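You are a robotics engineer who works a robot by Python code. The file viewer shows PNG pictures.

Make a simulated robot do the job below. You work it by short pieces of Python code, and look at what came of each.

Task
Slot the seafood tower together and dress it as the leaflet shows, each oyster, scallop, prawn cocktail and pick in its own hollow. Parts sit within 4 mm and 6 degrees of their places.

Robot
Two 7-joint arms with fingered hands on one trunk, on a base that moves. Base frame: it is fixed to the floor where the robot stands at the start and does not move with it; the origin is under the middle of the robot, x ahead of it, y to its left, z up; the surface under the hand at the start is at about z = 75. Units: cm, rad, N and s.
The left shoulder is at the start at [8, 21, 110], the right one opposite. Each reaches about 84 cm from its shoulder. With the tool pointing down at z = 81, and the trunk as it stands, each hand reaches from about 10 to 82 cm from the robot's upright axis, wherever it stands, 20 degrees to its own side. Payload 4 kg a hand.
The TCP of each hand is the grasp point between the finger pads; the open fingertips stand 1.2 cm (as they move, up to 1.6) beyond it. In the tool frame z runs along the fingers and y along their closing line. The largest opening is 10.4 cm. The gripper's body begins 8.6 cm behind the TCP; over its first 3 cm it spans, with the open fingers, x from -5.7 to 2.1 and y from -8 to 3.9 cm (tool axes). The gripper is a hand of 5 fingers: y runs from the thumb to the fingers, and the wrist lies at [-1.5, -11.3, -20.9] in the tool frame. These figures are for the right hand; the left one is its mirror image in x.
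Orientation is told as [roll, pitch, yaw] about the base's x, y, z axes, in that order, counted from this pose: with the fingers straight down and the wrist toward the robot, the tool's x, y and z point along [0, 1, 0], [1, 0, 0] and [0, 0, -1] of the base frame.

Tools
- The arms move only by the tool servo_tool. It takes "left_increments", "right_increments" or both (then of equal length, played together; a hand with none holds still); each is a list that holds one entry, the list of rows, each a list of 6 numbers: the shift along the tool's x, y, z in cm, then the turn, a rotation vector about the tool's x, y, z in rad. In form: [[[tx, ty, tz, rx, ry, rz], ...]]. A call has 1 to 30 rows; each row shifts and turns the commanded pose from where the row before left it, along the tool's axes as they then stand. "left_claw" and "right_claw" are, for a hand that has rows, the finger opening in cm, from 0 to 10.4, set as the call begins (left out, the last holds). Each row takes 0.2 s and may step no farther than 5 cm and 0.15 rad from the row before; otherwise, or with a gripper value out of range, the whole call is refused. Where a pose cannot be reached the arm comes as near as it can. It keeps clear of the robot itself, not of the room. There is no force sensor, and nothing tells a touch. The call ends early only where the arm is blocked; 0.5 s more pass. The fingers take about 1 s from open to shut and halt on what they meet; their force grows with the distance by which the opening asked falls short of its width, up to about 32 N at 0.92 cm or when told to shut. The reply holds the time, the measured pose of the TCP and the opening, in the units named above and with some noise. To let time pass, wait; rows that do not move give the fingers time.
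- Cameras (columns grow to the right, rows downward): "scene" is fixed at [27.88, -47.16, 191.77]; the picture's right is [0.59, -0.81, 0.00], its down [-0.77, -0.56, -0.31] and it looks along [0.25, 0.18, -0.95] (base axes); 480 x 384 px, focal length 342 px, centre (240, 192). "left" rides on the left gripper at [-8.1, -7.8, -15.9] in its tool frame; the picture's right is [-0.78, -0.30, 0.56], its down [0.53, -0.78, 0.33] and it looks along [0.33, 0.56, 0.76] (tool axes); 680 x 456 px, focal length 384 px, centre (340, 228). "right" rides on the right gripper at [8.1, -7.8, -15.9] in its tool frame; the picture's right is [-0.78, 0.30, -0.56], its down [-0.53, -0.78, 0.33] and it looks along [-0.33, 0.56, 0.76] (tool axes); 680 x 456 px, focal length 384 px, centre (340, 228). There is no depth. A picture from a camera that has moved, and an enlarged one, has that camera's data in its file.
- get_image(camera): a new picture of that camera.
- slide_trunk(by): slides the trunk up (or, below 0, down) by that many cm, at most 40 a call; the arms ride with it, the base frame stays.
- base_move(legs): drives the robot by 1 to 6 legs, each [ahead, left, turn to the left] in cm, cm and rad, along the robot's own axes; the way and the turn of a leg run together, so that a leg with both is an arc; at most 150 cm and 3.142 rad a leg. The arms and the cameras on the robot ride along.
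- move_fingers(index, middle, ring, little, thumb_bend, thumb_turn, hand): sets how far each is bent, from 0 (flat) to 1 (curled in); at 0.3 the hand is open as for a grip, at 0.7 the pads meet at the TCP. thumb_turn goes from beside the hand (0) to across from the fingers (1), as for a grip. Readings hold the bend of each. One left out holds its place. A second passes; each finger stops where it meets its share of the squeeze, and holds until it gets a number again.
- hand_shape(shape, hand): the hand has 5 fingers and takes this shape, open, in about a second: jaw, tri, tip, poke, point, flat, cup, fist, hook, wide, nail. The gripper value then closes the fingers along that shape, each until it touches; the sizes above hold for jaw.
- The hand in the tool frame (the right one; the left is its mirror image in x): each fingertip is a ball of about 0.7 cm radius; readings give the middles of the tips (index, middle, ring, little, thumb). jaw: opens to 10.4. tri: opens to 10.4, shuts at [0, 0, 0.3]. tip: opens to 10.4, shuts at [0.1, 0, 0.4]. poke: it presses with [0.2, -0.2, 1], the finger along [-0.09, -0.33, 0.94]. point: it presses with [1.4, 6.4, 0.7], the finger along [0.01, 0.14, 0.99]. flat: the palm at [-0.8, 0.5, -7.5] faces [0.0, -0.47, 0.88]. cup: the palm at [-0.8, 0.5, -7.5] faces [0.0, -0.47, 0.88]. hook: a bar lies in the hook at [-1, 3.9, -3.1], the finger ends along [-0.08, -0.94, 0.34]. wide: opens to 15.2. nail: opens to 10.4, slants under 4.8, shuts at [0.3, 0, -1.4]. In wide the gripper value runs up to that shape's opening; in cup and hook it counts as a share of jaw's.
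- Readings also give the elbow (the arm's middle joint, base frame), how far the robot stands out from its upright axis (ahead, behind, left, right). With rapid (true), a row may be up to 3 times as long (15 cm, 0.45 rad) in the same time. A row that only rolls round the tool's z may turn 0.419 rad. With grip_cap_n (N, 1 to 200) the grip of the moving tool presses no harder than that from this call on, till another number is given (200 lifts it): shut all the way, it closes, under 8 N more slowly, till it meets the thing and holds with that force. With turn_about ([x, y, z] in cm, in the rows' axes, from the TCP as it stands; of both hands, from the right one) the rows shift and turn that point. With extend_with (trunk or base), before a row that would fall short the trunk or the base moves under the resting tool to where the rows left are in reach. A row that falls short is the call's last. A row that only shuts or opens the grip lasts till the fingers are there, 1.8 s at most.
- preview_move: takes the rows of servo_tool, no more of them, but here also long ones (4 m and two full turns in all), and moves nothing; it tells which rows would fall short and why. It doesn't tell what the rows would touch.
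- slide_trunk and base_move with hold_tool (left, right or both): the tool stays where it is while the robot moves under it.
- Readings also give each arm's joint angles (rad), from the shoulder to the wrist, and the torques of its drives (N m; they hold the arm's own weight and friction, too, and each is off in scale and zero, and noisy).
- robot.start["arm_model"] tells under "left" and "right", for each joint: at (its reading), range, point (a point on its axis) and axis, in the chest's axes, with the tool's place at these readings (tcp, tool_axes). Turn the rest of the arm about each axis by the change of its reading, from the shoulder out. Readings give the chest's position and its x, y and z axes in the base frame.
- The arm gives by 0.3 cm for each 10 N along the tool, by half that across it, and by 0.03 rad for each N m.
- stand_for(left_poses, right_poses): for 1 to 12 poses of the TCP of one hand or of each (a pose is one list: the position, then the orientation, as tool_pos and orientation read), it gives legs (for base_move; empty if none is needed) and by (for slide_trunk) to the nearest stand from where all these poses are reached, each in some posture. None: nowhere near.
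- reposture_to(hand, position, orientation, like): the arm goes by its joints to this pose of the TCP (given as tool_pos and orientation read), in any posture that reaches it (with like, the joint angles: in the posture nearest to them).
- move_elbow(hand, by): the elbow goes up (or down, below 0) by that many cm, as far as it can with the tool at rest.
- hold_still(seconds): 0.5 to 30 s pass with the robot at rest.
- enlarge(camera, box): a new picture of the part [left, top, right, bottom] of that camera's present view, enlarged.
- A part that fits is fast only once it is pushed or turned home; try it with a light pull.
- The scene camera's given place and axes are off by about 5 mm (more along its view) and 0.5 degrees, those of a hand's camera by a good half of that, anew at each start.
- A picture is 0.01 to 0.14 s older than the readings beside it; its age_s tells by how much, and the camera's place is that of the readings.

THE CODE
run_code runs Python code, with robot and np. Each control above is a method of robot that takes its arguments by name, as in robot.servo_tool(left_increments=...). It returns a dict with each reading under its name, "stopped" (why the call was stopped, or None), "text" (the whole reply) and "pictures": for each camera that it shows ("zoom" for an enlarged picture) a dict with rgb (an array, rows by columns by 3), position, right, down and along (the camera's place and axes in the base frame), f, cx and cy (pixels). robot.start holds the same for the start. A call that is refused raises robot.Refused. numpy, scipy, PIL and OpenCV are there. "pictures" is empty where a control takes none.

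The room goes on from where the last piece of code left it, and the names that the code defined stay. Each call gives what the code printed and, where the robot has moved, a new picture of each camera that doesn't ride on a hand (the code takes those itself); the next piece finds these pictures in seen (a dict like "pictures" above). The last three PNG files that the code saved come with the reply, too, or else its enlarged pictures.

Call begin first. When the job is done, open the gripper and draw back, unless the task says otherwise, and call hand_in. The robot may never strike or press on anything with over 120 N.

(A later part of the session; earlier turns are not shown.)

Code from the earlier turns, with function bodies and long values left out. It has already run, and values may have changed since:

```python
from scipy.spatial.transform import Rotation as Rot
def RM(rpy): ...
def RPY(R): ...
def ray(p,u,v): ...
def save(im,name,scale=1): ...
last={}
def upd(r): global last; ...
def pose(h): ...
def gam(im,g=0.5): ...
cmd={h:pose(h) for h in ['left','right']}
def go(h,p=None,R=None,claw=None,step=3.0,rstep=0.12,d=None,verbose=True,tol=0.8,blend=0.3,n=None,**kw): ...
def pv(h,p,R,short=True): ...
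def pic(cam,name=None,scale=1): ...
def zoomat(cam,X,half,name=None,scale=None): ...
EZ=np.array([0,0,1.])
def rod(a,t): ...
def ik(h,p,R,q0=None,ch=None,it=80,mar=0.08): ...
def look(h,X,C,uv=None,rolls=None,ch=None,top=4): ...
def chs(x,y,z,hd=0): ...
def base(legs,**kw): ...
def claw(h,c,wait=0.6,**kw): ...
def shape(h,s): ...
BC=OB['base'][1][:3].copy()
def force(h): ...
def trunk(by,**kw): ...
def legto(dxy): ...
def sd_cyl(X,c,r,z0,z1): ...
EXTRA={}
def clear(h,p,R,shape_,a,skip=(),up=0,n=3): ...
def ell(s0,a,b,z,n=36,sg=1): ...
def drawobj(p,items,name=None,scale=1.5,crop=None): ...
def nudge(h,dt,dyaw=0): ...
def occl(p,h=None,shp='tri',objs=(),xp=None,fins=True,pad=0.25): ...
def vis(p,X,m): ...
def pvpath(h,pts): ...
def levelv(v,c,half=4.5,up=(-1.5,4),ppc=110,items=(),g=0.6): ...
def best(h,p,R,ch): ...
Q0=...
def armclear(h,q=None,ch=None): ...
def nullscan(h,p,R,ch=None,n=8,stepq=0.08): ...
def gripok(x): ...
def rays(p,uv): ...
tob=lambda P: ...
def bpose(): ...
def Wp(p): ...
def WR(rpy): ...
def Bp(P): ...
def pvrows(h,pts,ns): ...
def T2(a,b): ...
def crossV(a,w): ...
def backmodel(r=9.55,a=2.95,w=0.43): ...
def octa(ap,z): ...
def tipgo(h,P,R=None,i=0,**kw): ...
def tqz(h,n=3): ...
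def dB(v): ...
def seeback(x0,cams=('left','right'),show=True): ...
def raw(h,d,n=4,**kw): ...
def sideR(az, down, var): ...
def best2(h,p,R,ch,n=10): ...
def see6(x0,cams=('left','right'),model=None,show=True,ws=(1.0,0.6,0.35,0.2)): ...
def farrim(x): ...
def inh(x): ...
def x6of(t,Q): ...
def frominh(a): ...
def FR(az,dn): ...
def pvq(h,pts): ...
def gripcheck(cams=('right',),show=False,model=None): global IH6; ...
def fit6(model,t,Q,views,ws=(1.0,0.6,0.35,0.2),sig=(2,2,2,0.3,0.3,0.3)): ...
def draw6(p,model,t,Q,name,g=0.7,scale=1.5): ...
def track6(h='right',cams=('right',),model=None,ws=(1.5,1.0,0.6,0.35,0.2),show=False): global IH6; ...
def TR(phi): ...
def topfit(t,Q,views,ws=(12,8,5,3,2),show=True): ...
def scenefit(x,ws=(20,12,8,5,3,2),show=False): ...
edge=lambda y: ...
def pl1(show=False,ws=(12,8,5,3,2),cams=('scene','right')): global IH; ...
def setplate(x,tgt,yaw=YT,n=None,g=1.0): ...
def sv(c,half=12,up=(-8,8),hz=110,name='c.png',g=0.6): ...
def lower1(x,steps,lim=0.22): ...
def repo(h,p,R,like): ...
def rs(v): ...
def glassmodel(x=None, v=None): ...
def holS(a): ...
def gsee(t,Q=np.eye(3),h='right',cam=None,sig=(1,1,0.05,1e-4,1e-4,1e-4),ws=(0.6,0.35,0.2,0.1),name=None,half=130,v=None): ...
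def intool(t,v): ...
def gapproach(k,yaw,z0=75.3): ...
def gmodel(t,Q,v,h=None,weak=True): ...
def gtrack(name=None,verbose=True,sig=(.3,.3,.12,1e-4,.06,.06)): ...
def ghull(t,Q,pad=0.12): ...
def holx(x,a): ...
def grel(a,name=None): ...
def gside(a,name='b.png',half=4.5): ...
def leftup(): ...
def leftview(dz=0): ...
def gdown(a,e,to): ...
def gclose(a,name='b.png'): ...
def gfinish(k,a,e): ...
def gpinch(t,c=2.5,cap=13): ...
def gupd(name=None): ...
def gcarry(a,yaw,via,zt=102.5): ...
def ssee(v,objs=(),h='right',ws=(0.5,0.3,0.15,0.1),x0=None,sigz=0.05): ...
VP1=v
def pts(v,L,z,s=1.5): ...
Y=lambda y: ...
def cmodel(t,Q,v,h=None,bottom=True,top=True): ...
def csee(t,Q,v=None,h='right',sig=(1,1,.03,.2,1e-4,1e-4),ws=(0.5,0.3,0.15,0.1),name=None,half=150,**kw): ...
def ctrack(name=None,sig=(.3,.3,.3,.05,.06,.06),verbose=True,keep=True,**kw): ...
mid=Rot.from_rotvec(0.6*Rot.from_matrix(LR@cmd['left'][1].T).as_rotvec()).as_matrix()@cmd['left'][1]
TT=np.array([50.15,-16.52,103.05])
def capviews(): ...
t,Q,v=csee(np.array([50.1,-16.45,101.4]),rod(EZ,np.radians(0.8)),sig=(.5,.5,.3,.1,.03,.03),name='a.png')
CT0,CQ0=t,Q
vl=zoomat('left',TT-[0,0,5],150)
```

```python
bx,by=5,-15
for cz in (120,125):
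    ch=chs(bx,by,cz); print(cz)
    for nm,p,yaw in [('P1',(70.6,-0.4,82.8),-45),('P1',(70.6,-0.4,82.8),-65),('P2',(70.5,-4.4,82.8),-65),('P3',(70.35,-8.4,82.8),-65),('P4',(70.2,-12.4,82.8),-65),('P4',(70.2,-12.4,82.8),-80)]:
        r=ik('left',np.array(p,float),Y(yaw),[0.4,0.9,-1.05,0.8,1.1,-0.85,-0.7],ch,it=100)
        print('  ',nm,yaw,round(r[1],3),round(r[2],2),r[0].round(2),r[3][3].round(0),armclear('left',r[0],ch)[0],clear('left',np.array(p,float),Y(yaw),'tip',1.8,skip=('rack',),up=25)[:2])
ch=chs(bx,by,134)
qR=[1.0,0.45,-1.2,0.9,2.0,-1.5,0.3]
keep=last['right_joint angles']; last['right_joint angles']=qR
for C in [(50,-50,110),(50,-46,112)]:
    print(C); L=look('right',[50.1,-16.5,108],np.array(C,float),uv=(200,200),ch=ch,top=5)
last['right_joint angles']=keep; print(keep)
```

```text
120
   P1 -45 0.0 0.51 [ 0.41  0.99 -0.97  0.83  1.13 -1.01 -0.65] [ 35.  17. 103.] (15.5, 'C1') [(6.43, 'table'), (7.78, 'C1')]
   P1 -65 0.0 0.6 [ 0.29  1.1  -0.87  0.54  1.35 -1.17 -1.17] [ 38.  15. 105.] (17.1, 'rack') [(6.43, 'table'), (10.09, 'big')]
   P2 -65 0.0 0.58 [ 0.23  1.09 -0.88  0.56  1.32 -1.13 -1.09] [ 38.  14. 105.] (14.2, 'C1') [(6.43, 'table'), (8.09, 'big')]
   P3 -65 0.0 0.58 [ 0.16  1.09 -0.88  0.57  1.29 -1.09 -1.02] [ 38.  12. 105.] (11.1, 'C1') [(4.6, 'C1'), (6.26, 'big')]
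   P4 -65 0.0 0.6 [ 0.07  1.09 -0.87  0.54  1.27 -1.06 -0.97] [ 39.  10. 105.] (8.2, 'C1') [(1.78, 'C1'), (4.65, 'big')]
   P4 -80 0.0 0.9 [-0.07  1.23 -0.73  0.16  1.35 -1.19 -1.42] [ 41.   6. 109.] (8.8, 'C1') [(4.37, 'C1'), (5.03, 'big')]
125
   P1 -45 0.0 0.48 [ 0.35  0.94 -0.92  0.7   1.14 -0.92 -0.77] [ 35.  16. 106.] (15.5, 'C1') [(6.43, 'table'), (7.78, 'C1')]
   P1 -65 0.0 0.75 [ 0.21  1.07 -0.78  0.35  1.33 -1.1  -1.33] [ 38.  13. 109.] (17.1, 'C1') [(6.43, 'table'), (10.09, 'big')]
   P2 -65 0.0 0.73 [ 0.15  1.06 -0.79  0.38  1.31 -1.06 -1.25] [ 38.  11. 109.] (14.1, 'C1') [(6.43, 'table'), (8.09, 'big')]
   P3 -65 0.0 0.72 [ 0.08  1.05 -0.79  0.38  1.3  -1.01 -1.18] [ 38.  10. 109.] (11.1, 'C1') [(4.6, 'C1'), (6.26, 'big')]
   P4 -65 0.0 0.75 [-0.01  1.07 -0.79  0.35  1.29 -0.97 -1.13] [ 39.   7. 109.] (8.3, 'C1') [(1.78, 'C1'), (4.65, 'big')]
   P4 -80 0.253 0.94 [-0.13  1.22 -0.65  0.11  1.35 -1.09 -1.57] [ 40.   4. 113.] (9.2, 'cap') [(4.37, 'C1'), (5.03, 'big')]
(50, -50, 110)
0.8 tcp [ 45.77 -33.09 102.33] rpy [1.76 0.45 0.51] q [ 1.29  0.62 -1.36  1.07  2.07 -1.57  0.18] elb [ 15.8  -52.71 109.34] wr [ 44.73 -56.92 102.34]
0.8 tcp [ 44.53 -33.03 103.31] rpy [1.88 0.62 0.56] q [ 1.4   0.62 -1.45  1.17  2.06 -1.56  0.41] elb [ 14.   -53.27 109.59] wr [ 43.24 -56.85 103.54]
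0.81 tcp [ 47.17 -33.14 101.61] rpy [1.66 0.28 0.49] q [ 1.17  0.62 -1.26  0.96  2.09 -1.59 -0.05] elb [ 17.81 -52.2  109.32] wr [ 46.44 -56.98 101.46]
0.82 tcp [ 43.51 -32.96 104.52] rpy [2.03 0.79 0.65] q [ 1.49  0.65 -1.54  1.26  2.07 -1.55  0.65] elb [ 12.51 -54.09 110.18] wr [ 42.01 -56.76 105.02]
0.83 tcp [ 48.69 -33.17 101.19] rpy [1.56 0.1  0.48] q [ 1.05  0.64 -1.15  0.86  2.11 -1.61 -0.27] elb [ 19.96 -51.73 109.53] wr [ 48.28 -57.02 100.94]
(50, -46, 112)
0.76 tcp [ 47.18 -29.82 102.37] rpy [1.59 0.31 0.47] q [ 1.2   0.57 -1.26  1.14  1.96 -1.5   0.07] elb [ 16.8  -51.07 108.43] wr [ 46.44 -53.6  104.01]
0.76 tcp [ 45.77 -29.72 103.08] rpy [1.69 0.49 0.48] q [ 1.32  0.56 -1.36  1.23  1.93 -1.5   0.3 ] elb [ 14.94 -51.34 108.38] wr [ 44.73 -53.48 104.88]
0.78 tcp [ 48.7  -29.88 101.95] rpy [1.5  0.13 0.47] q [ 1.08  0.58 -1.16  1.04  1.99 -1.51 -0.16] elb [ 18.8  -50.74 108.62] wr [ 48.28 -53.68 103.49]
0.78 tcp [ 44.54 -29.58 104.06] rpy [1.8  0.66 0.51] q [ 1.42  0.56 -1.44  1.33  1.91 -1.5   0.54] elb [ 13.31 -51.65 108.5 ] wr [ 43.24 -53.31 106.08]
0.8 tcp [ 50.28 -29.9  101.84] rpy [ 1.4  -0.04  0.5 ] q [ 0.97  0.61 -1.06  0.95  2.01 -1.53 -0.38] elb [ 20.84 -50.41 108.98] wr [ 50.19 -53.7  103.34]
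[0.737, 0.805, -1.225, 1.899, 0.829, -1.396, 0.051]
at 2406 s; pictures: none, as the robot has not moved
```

```python
go('right',d=[0,0,3.5],step=1.5)
go('right',[46,-40,112],Y(30))
go('left',[44,20,104],mid); go('left',[48,22,112],Y(-45))
x,y,hd=last['robot x, y, heading']; base(legto([5-x,-15-y]))
trunk(134-last['chest position'][2])
print(pose('right')[0],pose('left')[0],last['left_joint angles'],last['right_joint angles'])
RP=np.array([45.8,-33.1,102.3]); RR=RM([1.76,0.45,0.51])
midR=Rot.from_rotvec(0.6*Rot.from_matrix(RR@cmd['right'][1].T).as_rotvec()).as_matrix()@cmd['right'][1]
path=[(np.array([47,-44,102.]),midR),(RP+[0,-5,0],RR),(RP,RR)]
print(pvpath('right',path))
for p_,R_ in path: print(clear('right',p_,R_,'tri',1.0))
for dz in (-8,-14): print(clear('right',RP+[0,0,dz],RR,'tri',1.0))
```

```text
right at [ 49.78 -16.44 113.89] err [-0.19 -0.04 -0.15] rerr [ 0.01  0.09 -0.02] open 7.56
right at [ 46.06 -40.18 112.07] err [ 0.06 -0.18  0.07] rerr [ 0.19 -0.09  0.02] open 7.56
left at [ 44.02  19.93 104.08] err [ 0.02 -0.07  0.08] rerr [ 0.11 -0.15 -0.18] open 0.47
left at [ 47.87  21.99 112.06] err [-0.13 -0.01  0.06] rerr [-0.   -0.16 -0.09] open 0.47
base [4.87, -15.0, -0.007] [5.29, -15.11, 138.06]
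[ 46.91 -45.39 107.96] [ 48.84  16.7  108.05] [1.424, 0.96, -1.225, 1.765, 1.377, -1.44, -0.621] [1.442, 0.721, -1.107, 1.951, 1.072, -1.564, -0.393]
every row is in reach
right fingertips at the last pose, as now bent (base frame): [[49.5, -30.4, 101.2], [48.7, -30.5, 99.6], [46.3, -38.1, 99.5], [46.0, -38.8, 98.4], [42.0, -34.5, 104.4]]
True
[(18.69, 'small'), (19.54, 'C2'), (20.54, 'C3')]
[(12.97, 'small'), (13.68, 'C2'), (15.01, 'C3')]
[(8.93, 'C2'), (9.31, 'small'), (10.72, 'C3')]
[(5.53, 'small'), (7.03, 'O3'), (7.78, 'big')]
[(2.49, 'O3'), (3.37, 'big'), (5.31, 'table')]
at 2417 s; pictures: scene
```

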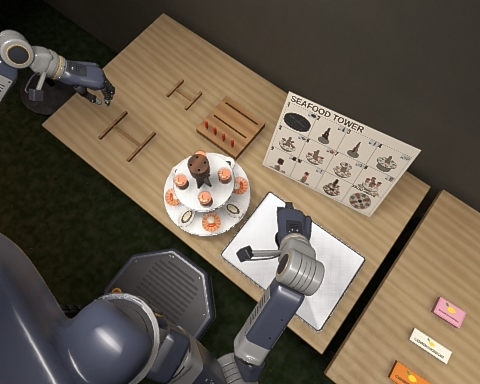

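```python
claw('right',1.0,wait=0.5,grip_cap_n=10)
RP=np.array([45.8,-36,104.0])
go('right',*path[0]); go('right',RP,RR)
shape('left','tip'); claw('left',3.0,wait=0.8)
print(pv('left',[68,2,100],Y(-55)))
go('left',[68,2,100],Y(-55)); trunk(-8); upd(robot.hold_still(seconds=0.5))
print(clear('right',*pose('right'),'tri',1.0),clear('left',*pose('left'),'tip',2.2),armclear('left'),last['left_joint angles'])
PK={1:[70.65,-0.4],2:[70.5,-4.4],3:[70.35,-8.4],4:[70.15,-12.4]}
vl=pic('left'); save(gam(vl['rgb'],0.7),'a.png',1.5)
vl=zoomat('left',np.array([70.5,-4.4,81]),130); save(gam(vl['rgb'],0.7),'b.png',1.5); VP2=vl
vr=pic('right'); save(gam(vr['rgb'],0.7),'c.png',1.5)
```

```text
right open 1.06 [0.66, 0.66, 0.95, 0.96, 0.66, 1.0] [[0.88, 1.22, 0.41], [-0.94, 1.23, 0.4], [-2.47, -0.71, -5.52], [-3.57, -0.89, -6.11], [-0.03, -1.34, 0.27]]
right at [ 47.11 -43.74 101.95] err [ 0.11  0.26 -0.05] rerr [-0.22 -0.09  0.02] open 1.06
right at [ 45.72 -35.64 104.19] err [-0.08  0.36  0.19] rerr [ 0.02  0.08 -0.2 ] open 1.06
left open 2.8 [0.58, 0.93, 0.95, 0.96, 0.58, 1.0] [[-0.03, 2.1, 0.39], [0.83, -0.45, -4.67], [2.53, -0.73, -5.61], [3.74, -0.88, -6.23], [0.08, -2.26, 0.28]]
True
left at [ 68.01   2.15 100.01] err [0.01 0.15 0.01] rerr [-0.05 -0.03 -0.12] open 2.8
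[(8.3, 'small'), (10.09, 'O3'), (10.8, 'big')] [(7.32, 'rack'), (13.62, 'S2'), (13.74, 'big')] [(22.8, 'C1'), (23.8, 'cap'), (25.0, 'C4')] [0.581, 1.082, -1.162, 0.958, 1.391, -1.1, -0.798]
at 2433 s; pictures: scene, a.png, b.png, c.png
```

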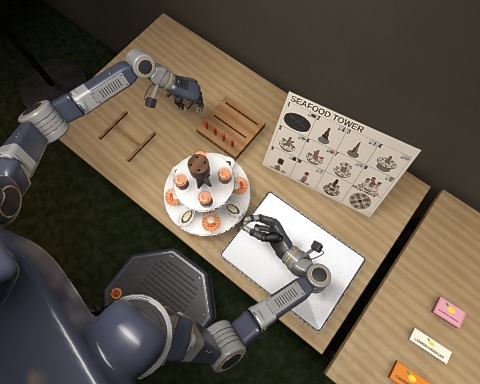

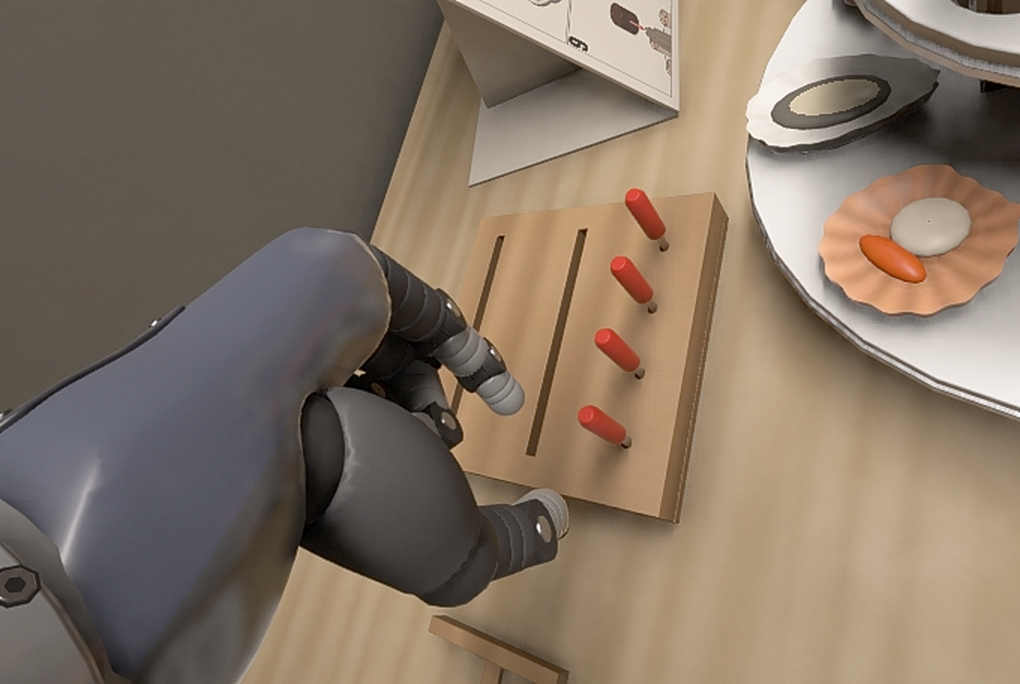

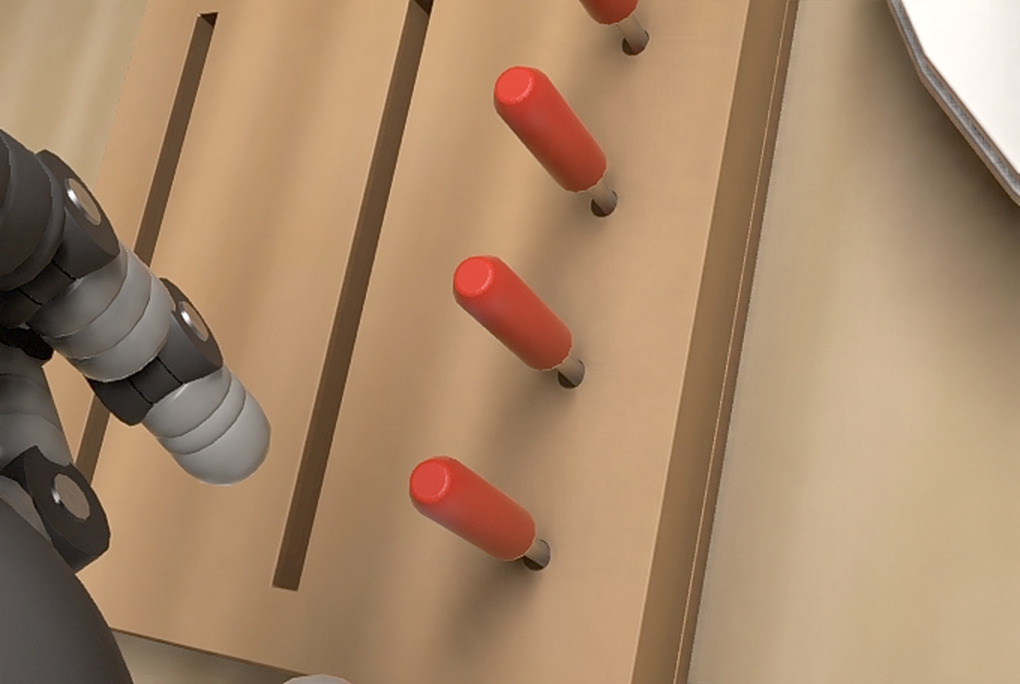

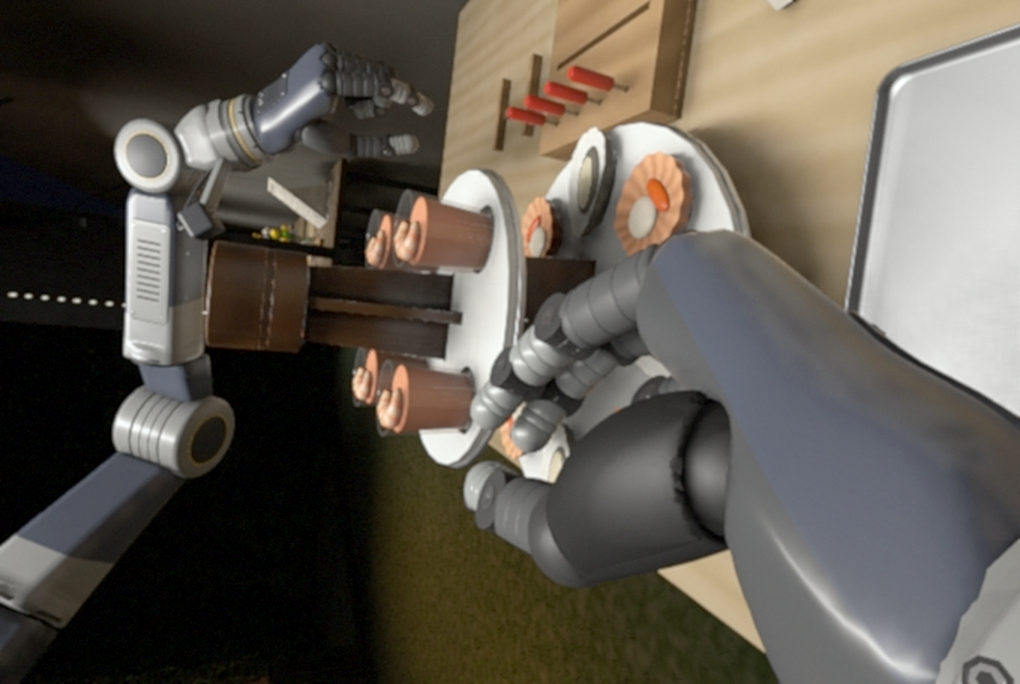

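```python
def tri2(*obs):
    A=np.zeros((3,3));b=np.zeros(3);L=[]
    for v,(u,w) in obs:
        o,d=ray(v,u,w); d=d/np.linalg.norm(d); P=np.eye(3)-np.outer(d,d); A+=P;b+=P@o;L.append((o,P))
    X=np.linalg.solve(A,b); return X,[round(float(np.linalg.norm(P@(X-o))),2) for o,P in L]
s=lambda *a:np.array(a)/1.5
for nm,a,b in [('top1',s(165,85),s(430,482)),('top2',s(426,201),s(474,278)),('top3',s(659,306),s(515,88)),('h1',s(161,257),s(536,555)),('h2',s(396,353),s(570,373)),('h3',s(611,442),s(604,203)),('h4',s(809,526),s(635,42))]:
    print(nm,tri2((VP1,a),(VP2,b)))
vr=zoomat('right',np.array([70.3,-8,81]),57); save(levelv(vr,np.array([70.15,-12.4,78]),4,(-2,10),100,g=0.8),'a.png'); VP3=vr
```

```text
top1 (array([70.12, -0.78, 83.93]), [0.01, 0.01])
top2 (array([70.03, -4.77, 83.8 ]), [0.03, 0.03])
top3 (array([69.86, -8.73, 83.77]), [0.02, 0.02])
h1 (array([70.33, -0.55, 78.62]), [0.03, 0.03])
h2 (array([70.19, -4.52, 78.61]), [0.03, 0.03])
h3 (array([70.02, -8.48, 78.58]), [0.04, 0.04])
h4 (array([ 69.86, -12.47,  78.52]), [0.02, 0.02])
at 2433 s; pictures: a.png
```

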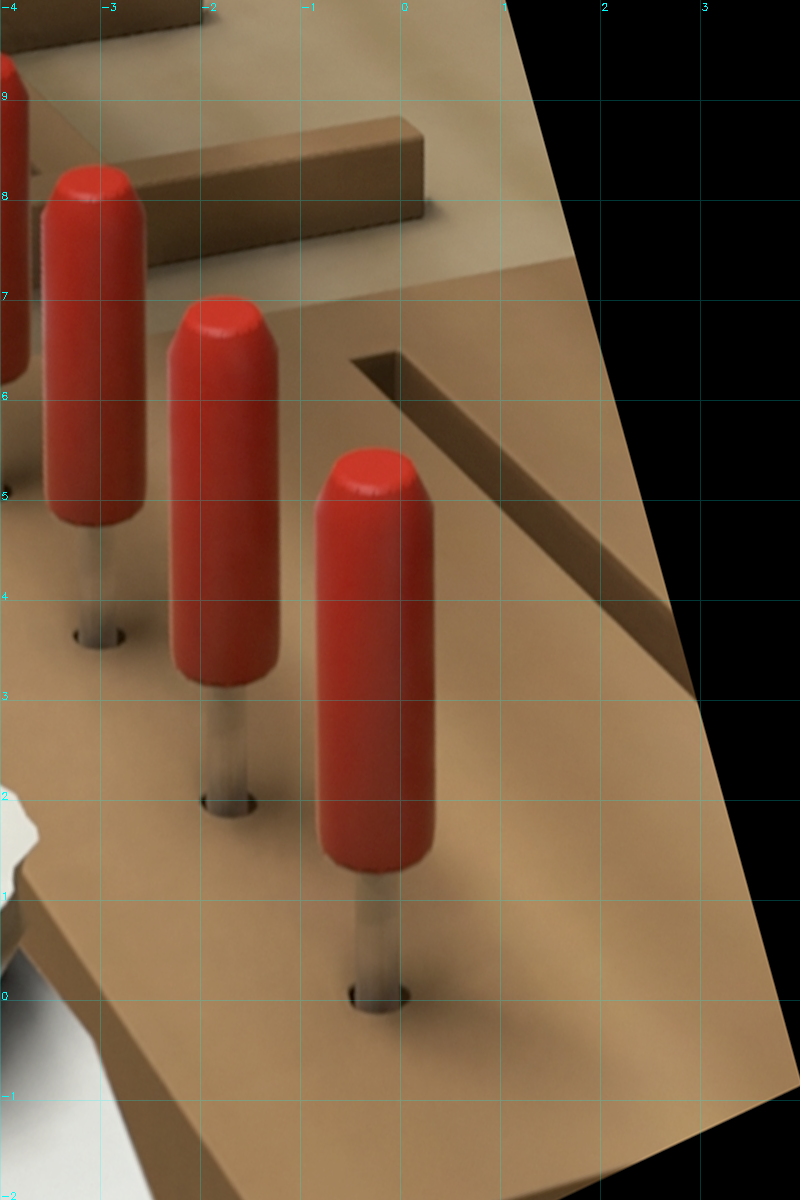

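```python
def pmodel(t,Q,v,h='left',stem=0,objs=()):
    d=Q.T@(v['position']-t); az=np.arctan2(d[1],d[0]); M=[]; u=np.array([-np.sin(az),np.cos(az),0])
    zs=np.arange(-0.7,-3.55,-0.15)
    for sg in (-1,1): M.append((sg*0.55*u+np.outer(zs,EZ),np.tile(sg*u,(len(zs),1)),'r'))
    def arc(r,z,lo,hi,n=24):
        X,N=ell(0,r,r,z,n,1); cs=np.cos(np.arctan2(X[:,1],X[:,0])-az); k=(cs>=lo)&(cs<=hi); M.append((X[k],N[k],'r'))
    if d[2]/np.hypot(d[0],d[1])>0.25:
        arc(0.38,0,-1,-0.5); arc(0.53,-3.68,0.3,1)
    else:
        M.append((np.outer([-.2,-.1,0,.1,.2],u),np.tile(EZ,(5,1)),'r'))
    if h:
        m=occl(v,h,'tip',objs=objs,fins=False,pad=-0.05); M=[(X[k],N[k],c) for X,N,c in M for k in [vis(v,X@Q.T+t,m)]]
    return [m for m in M if len(m[0])]
def psee(t,Q,v=None,sig=(1,1,.03,1e-4,.04,.04),ws=(0.7,0.4,0.2,0.1),name=None,half=110,h='left'):
    v=v or zoomat('left',t-Q[:,2]*2,half)
    for i in range(2): t,Q=fit6(pmodel(t,Q,v,h),t,Q,[v],ws if i==0 else ws[-2:],sig)
    if name:
        p,R=v['tcp']; F=np.array([last['left_fingertips'][i] for i in (0,4)])@R.T+p; it=[(pmodel(t,Q,v,h),x6of(t,Q))]
        for f in F:
            d=f-v['position']; d/=np.linalg.norm(d); a=np.cross(d,EZ); a/=np.linalg.norm(a); b=np.cross(d,a); th=np.arange(0,6.28,0.2)
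            it.append(([(0.72*(np.outer(np.cos(th),a)+np.outer(np.sin(th),b)),0,0)],np.r_[f,0]))
        q=dict(v); q['rgb']=gam(v['rgb'],0.8); drawobj(q,it,name)
    return t,Q,v
PT={1:[70.45,-0.8,83.3],2:[70.33,-4.8,83.3],3:[70.15,-8.8,83.3],4:[70.0,-12.8,83.3]}
for k in (1,2,3):
    t,Q,v=psee(np.array(PT[k]),np.eye(3),VP2); print(k,t,np.degrees(Q[:2,2])); PT[k]=t
go('left',PT[1]+[0,0,3.5],Y(-55)); upd(robot.hold_still(seconds=0.5))
t,Q,v=psee(PT[1],np.eye(3),name='a.png'); print(t,np.degrees(Q[:2,2]),intool(t,v),last['left_fingertips'])
```

```text
1 [70.5  -0.93 83.31] [ 0.61 -2.61]
2 [70.33 -4.99 83.31] [ 0.56 -3.15]
3 [70.16 -9.07 83.31] [ 0.48 -3.81]
left at [70.33 -0.6  86.77] err [-0.17  0.33 -0.04] rerr [-0.23 -0.16 -0.06] open 2.8
[70.43 -0.67 83.31] [ 0.89 -2.19] [0.04 0.1  3.45] [[-0.16, 2.18, 0.54], [0.83, -0.45, -4.67], [2.51, -0.71, -5.47], [3.63, -0.78, -6.23], [0.08, -2.26, 0.28]]
at 2434 s; pictures: scene, a.png
```

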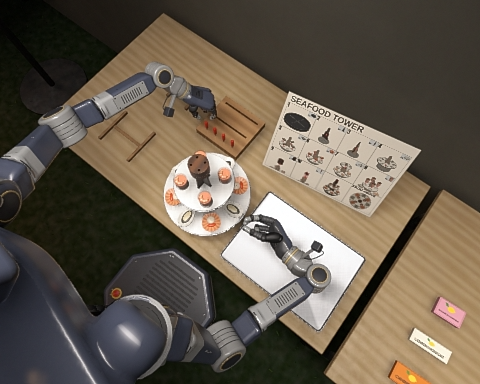

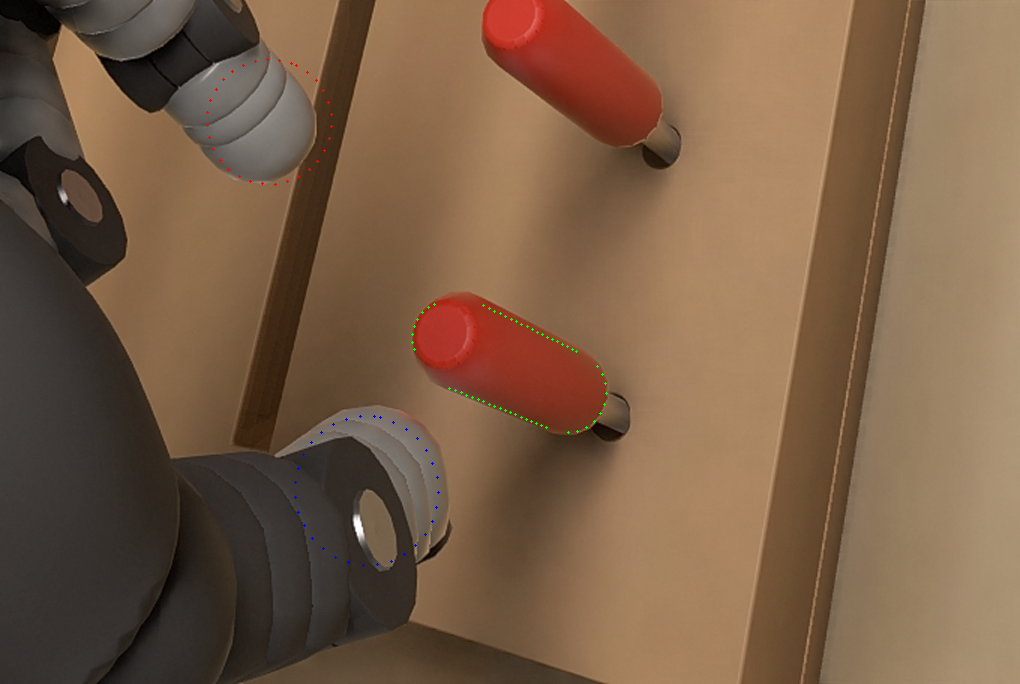

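```python
def pmodel(t,Q,v,h='left',stem=0,objs=()):
    d=Q.T@(v['position']-t); az=np.arctan2(d[1],d[0]); M=[]; u=np.array([-np.sin(az),np.cos(az),0])
    zs=np.arange(-0.7,-3.55,-0.15)
    for sg in (-1,1): M.append((sg*0.59*u+np.outer(zs,EZ),np.tile(sg*u,(len(zs),1)),'r'))
    def arc(r,z,lo,hi,n=24):
        X,N=ell(0,r,r,z,n,1); cs=np.cos(np.arctan2(X[:,1],X[:,0])-az); k=(cs>=lo)&(cs<=hi); M.append((X[k],N[k],'r'))
    if d[2]/np.hypot(d[0],d[1])>0.25:
        arc(0.39,0,-1,-0.6); arc(0.56,-3.62,0.3,1)
    else:
        M.append((np.outer([-.2,-.1,0,.1,.2],u),np.tile(EZ,(5,1)),'r'))
    if h:
        m=occl(v,h,'tip',objs=objs,fins=False,pad=-0.15); M=[(X[k],N[k],c) for X,N,c in M for k in [vis(v,X@Q.T+t,m)]]
    return [m for m in M if len(m[0])]
PTL=np.array([0,0,-0.75])
def pdown(t,Q):
    t,Q,v=psee(t,Q); e=intool(t,v)-PTL; print('hover',t,e)
    if np.abs(e[:2]).max()>0.2: nudge('left',[e[0]*.9,e[1]*.9,0])
    trunk(-e[2])
    for i in range(4):
        upd(robot.hold_still(seconds=0.5)); t,Q,v=psee(t,Q,name='a.png'); e=intool(t,v)-PTL; print('at',t,np.degrees(Q[:2,2]).round(1),e)
        if abs(e[0])<0.07 and abs(e[1])<0.15 and abs(e[2])<0.2: break
        nudge('left',e*[.8,.8,.5])
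    return t,Q,v
t,Q,v=pdown(t,Q)
vr=zoomat('right',t,57); save(levelv(vr,t,4,(-6,5),100,g=0.7),'b.png')
```

```text
hover [70.41 -0.7  83.31] [0.01 0.11 4.2 ]
at [70.48 -0.79 83.31] [ 1.2 -2.7] [ 0.04  0.13 -0.1 ]
at 2436 s; pictures: scene, a.png, b.png
```

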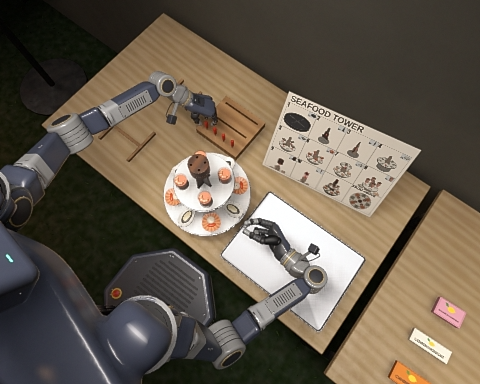

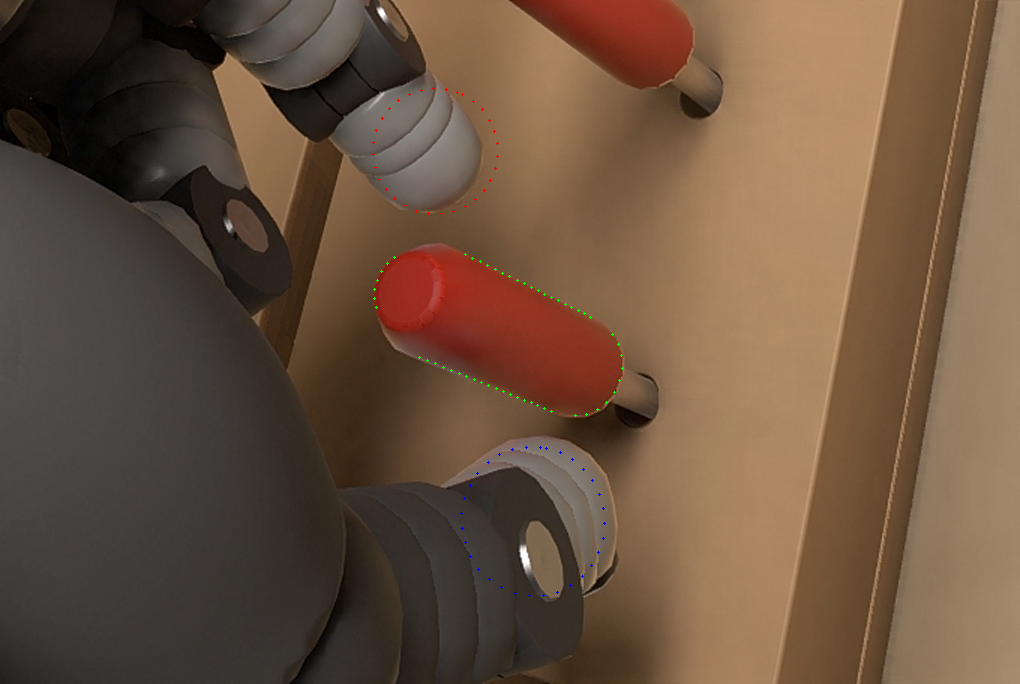

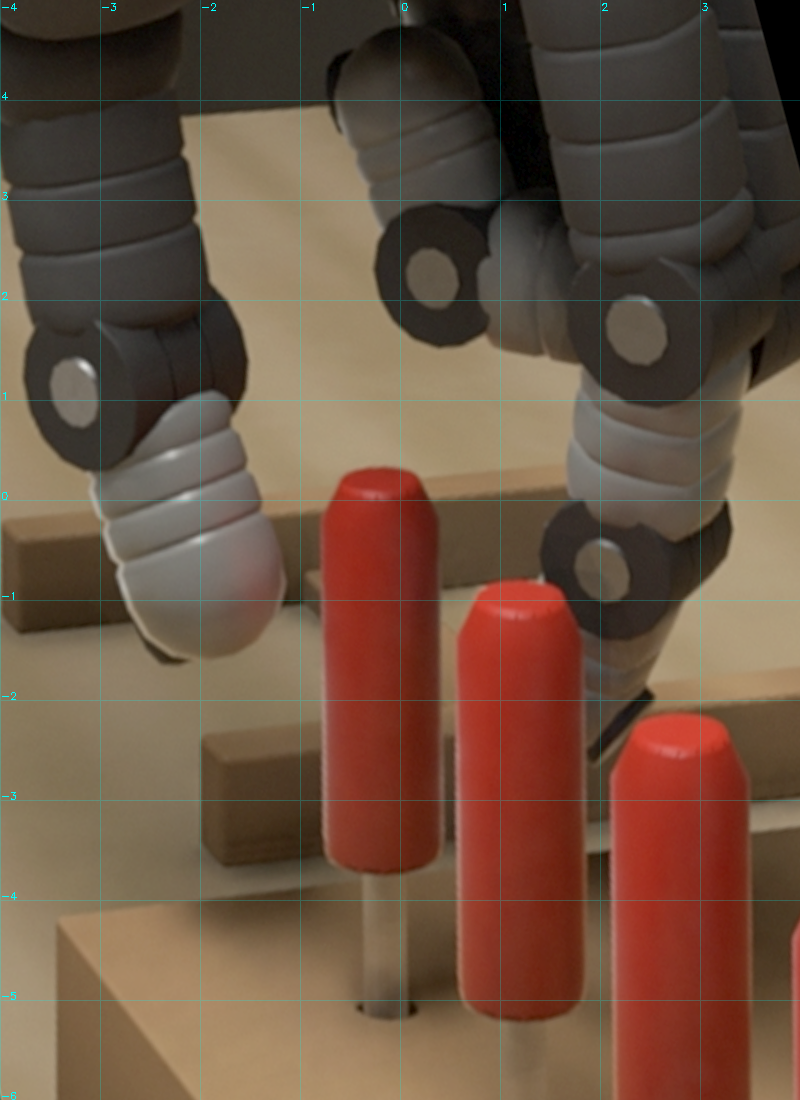

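```python
PH={}
def ptrack(name=None,sig=(.3,.3,.3,1e-4,.08,.08),verbose=True,half=130):
    p,R=pose('left'); v=zoomat('left',p+R@[0,0,2.5],half); p,R=v['tcp']
    t,Q,v=psee(p+R@PH['o'],R@PH['R'],v,sig=sig,ws=(0.4,0.2,0.1),name=name)
    PH['o']=R.T@(t-p); PH['R']=R.T@Q
    if verbose: print('  pick top',t,'lean',np.degrees(Q[:2,2]).round(1),'in tool',PH['o'],'open',last['left_opening'],[last['left_fingertips'][i] for i in (0,4)])
    return t,Q,v
PH['o']=intool(t,v); PH['R']=v['tcp'][1].T@Q
claw('left',1.9,wait=0.5); claw('left',0,wait=1.5,grip_cap_n=9)
t,Q,v=ptrack(sig=(.3,.3,.03,1e-4,.08,.08))
trunk(1.0); upd(robot.hold_still(seconds=0.6)); t,Q,v=ptrack('a.png')
vr=zoomat('right',t,57); save(levelv(vr,t,4,(-7,4),100,g=0.7),'b.png')
```

```text
left open 1.73 [0.62, 0.93, 0.95, 0.96, 0.63, 1.0] [[0.05, 1.74, 0.36], [0.91, -0.46, -4.72], [2.49, -0.7, -5.51], [3.57, -0.79, -6.24], [0.07, -1.79, 0.29]]
left open 0.46 [0.66, 1.0, 1.0, 1.0, 0.68, 1.0] [[-0.02, 1.02, 0.45], [0.79, -0.17, -5.93], [2.46, -0.32, -6.61], [3.74, -0.49, -7.0], [-0.04, -1.09, 0.3]]
  pick top [70.5  -0.96 83.29] lean [ 1.3 -4.9] in tool [-0.05  0.28 -0.84] open 0.46 [[-0.02, 1.02, 0.45], [-0.04, -1.09, 0.3]]
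  pick top [70.54 -1.01 84.28] lean [ 1.3 -5.5] in tool [-0.03  0.33 -0.76] open 0.46 [[-0.02, 1.02, 0.45], [-0.04, -1.09, 0.3]]
at 2442 s; pictures: scene, a.png, b.png
```

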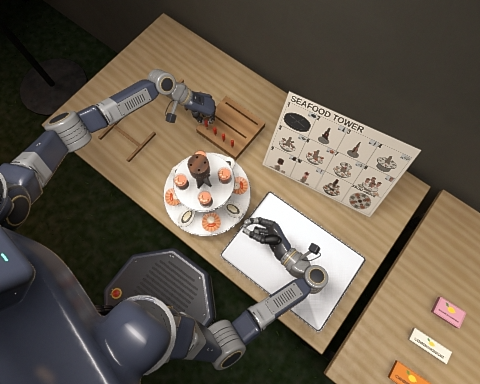

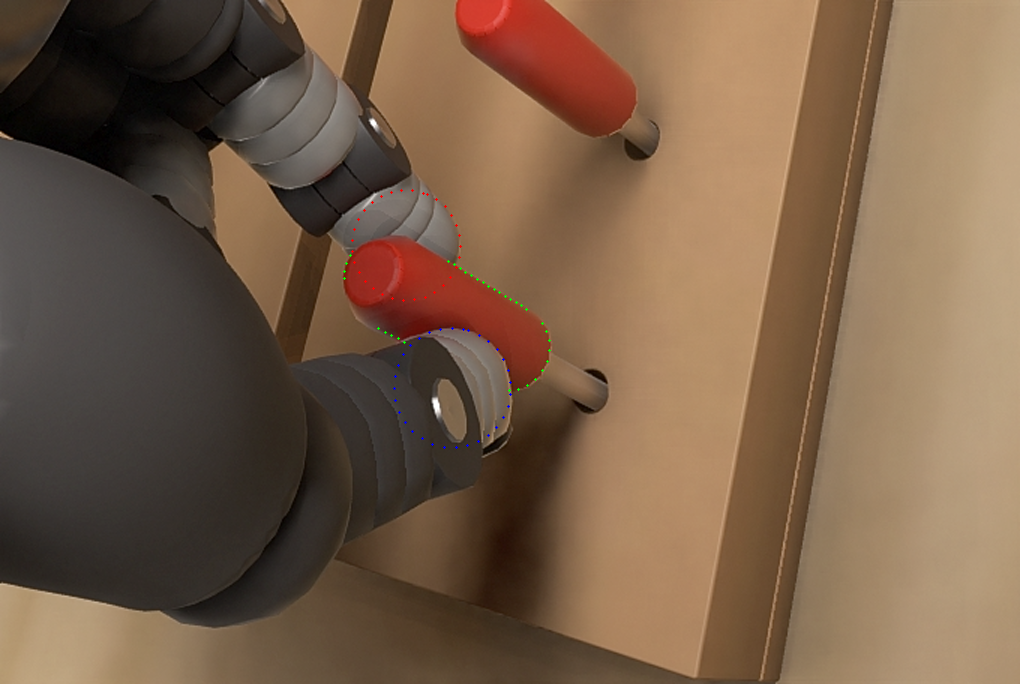

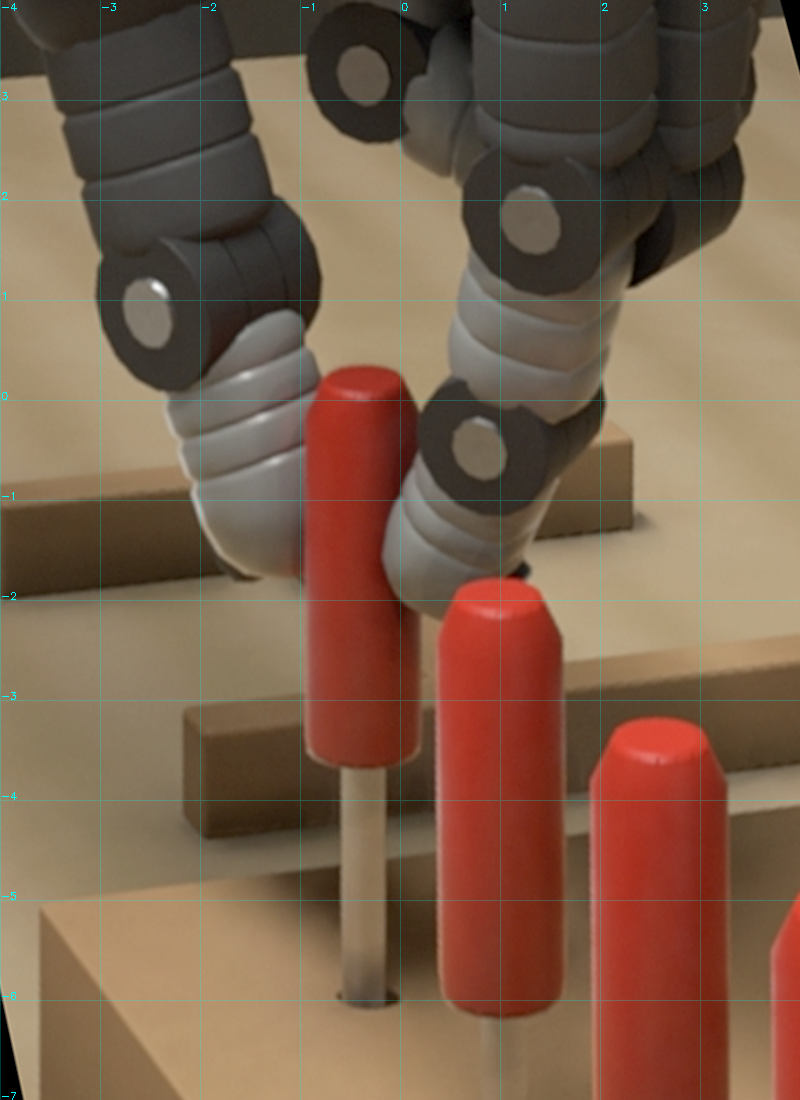

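```python
trunk(2.2); upd(robot.hold_still(seconds=0.6)); t,Q,v=ptrack()
upd(robot.hold_still(seconds=2)); t,Q,v=ptrack('a.png')
vr=zoomat('right',t-[0,0,3],57); save(levelv(vr,t,4,(-9.5,2),95,g=0.7),'b.png')
```

```text
pick top [70.73 -0.97 86.25] lean [ 1.5 -6.1] in tool [ 0.02  0.41 -0.64] open 0.46 [[-0.02, 1.02, 0.45], [-0.04, -1.09, 0.3]]
  pick top [70.88 -1.04 86.12] lean [ 2.1 -6.7] in tool [ 0.09  0.51 -0.5 ] open 0.46 [[-0.02, 1.02, 0.45], [-0.04, -1.09, 0.3]]
at 2446 s; pictures: scene, a.png, b.png
```

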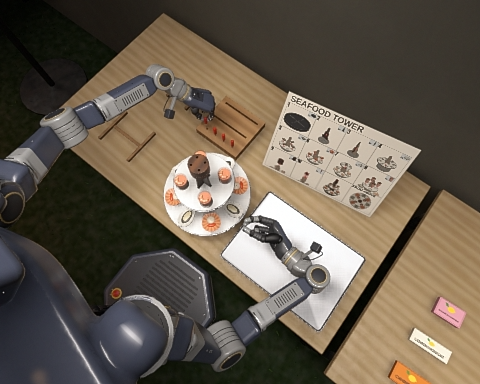

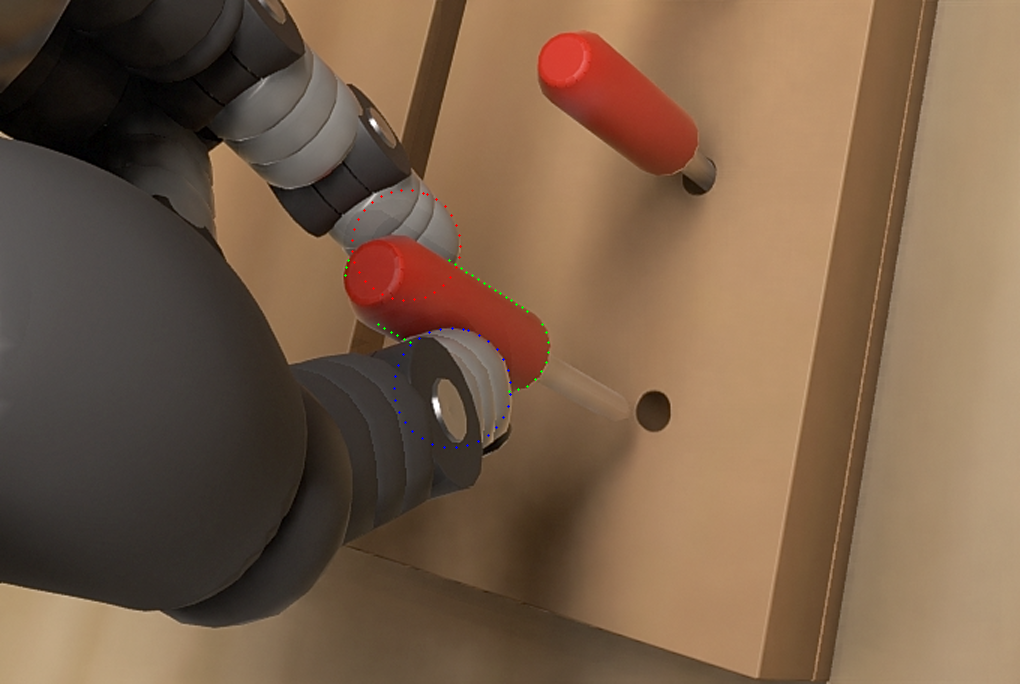

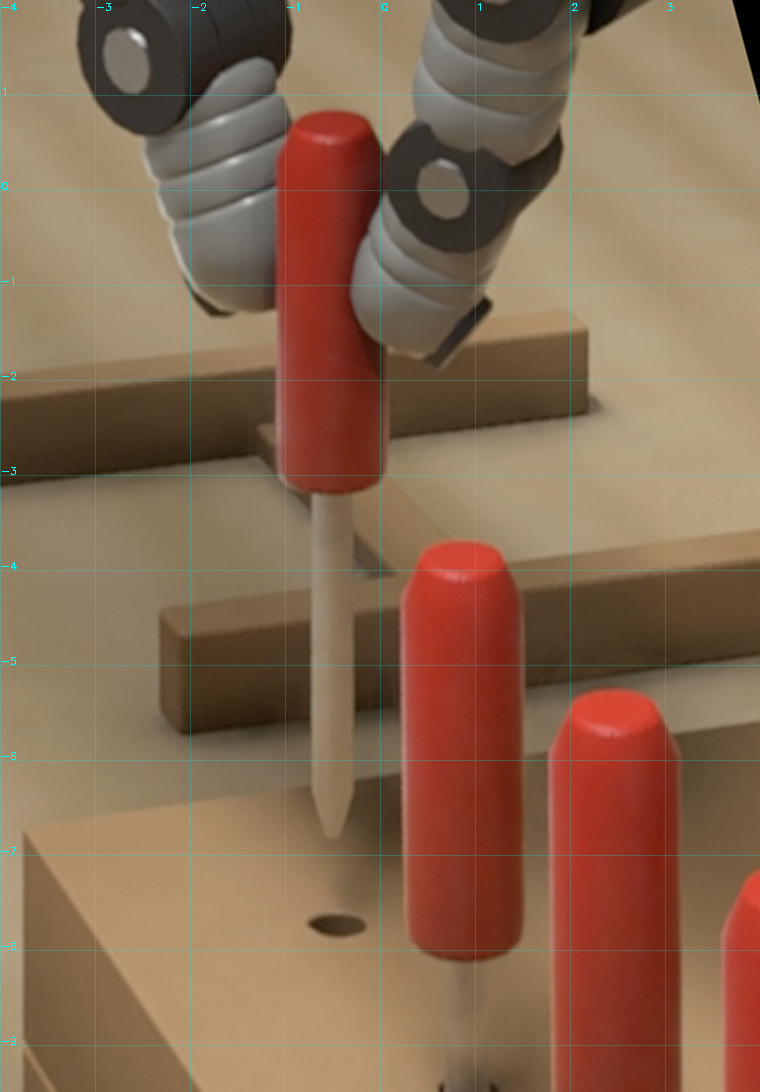

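```python
PH['o']=np.array([-0.05,0.28,-0.82])
def ptrack(name=None,verbose=True,half=130,sigz=0.02):
    p,R=pose('left'); v=zoomat('left',p+R@[0,0,2.5],half); p,R=v['tcp']
    t,Q,v=psee(p+R@PH['o'],R@PH['R'],v,sig=(.3,.3,sigz,1e-4,.08,.08),ws=(0.4,0.2,0.1),name=name)
    z=PH['o'][2]; PH['o']=R.T@(t-p); PH['R']=R.T@Q
    if verbose: print('  pick top',t,'lean',np.degrees(Q[:2,2]).round(1),'in tool',PH['o'],'axis',np.degrees(PH['R'][:2,2]).round(1),'open',last['left_opening'])
    PH['o'][2]=z
    return t,Q,v
PL=7.5
def chole(a): return CT0+CQ0@[1.93*np.cos(np.radians(a)),1.93*np.sin(np.radians(a)),4.8]
def upright(yaw):
    R=Y(yaw); ax=R@PH['R'][:,2]; return Rot.align_vectors([EZ],[ax])[0].as_matrix()@R
ptrack(); 
go('left',d=[0,0,10],step=2); trunk(135-last['chest position'][2])
go('left',[66,-3,117],Y(-45),step=2.5); ptrack()
Rd=upright(-45); pd=chole(45)+[0,0,PL+2.5]-Rd@PH['o']; print(pd,np.degrees(RPY(Rd)),pv('left',pd,Rd))
go('left',pd+[0,0,1.5],Rd,step=2); go('left',pd,Rd,step=1); upd(robot.hold_still(seconds=0.6))
t,Q,v=ptrack()
vl=zoomat('left',chole(45)+[0,0,3],130); save(gam(vl['rgb'],0.7),'a.png',1.5)
vr=zoomat('right',chole(45)+[0,0,4],90); save(levelv(vr,chole(45),5,(-2,11),80,g=0.6),'b.png'); print(vr['position'])
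```

```text
pick top [70.63 -0.97 86.43] lean [ 0.8 -6. ] in tool [-0.08  0.31 -0.81] axis [-2.8  5.7] open 0.46
left at [70.61 -0.56 95.9 ] err [0.16 0.27 0.1 ] rerr [ 0.01 -0.06  0.01] open 0.52
left at [ 65.85  -2.99 117.01] err [-0.15  0.01  0.01] rerr [ 0.24 -0.16  0.08] open 0.52
  pick top [ 65.96  -3.2  117.84] lean [ 1.3 -4.7] in tool [-0.07  0.23 -0.83] axis [-2.1  4.1] open 0.52
[ 51.29 -14.99 115.33] [ -2.11  -4.15 -44.92] True
left at [ 51.3  -14.69 116.49] err [ 0.01  0.3  -0.34] rerr [ 0.29  0.15 -0.05] open 0.52
left at [ 51.53 -14.92 115.24] err [ 0.24  0.07 -0.09] rerr [-0.19  0.07 -0.07] open 0.52
  pick top [ 51.62 -15.1  116.04] lean [-0.  -0.3] in tool [-0.07  0.24 -0.82] axis [-2.1  4.4] open 0.52
[ 49.9  -52.67 112.77]
at 2454 s; pictures: scene, a.png, b.png
```

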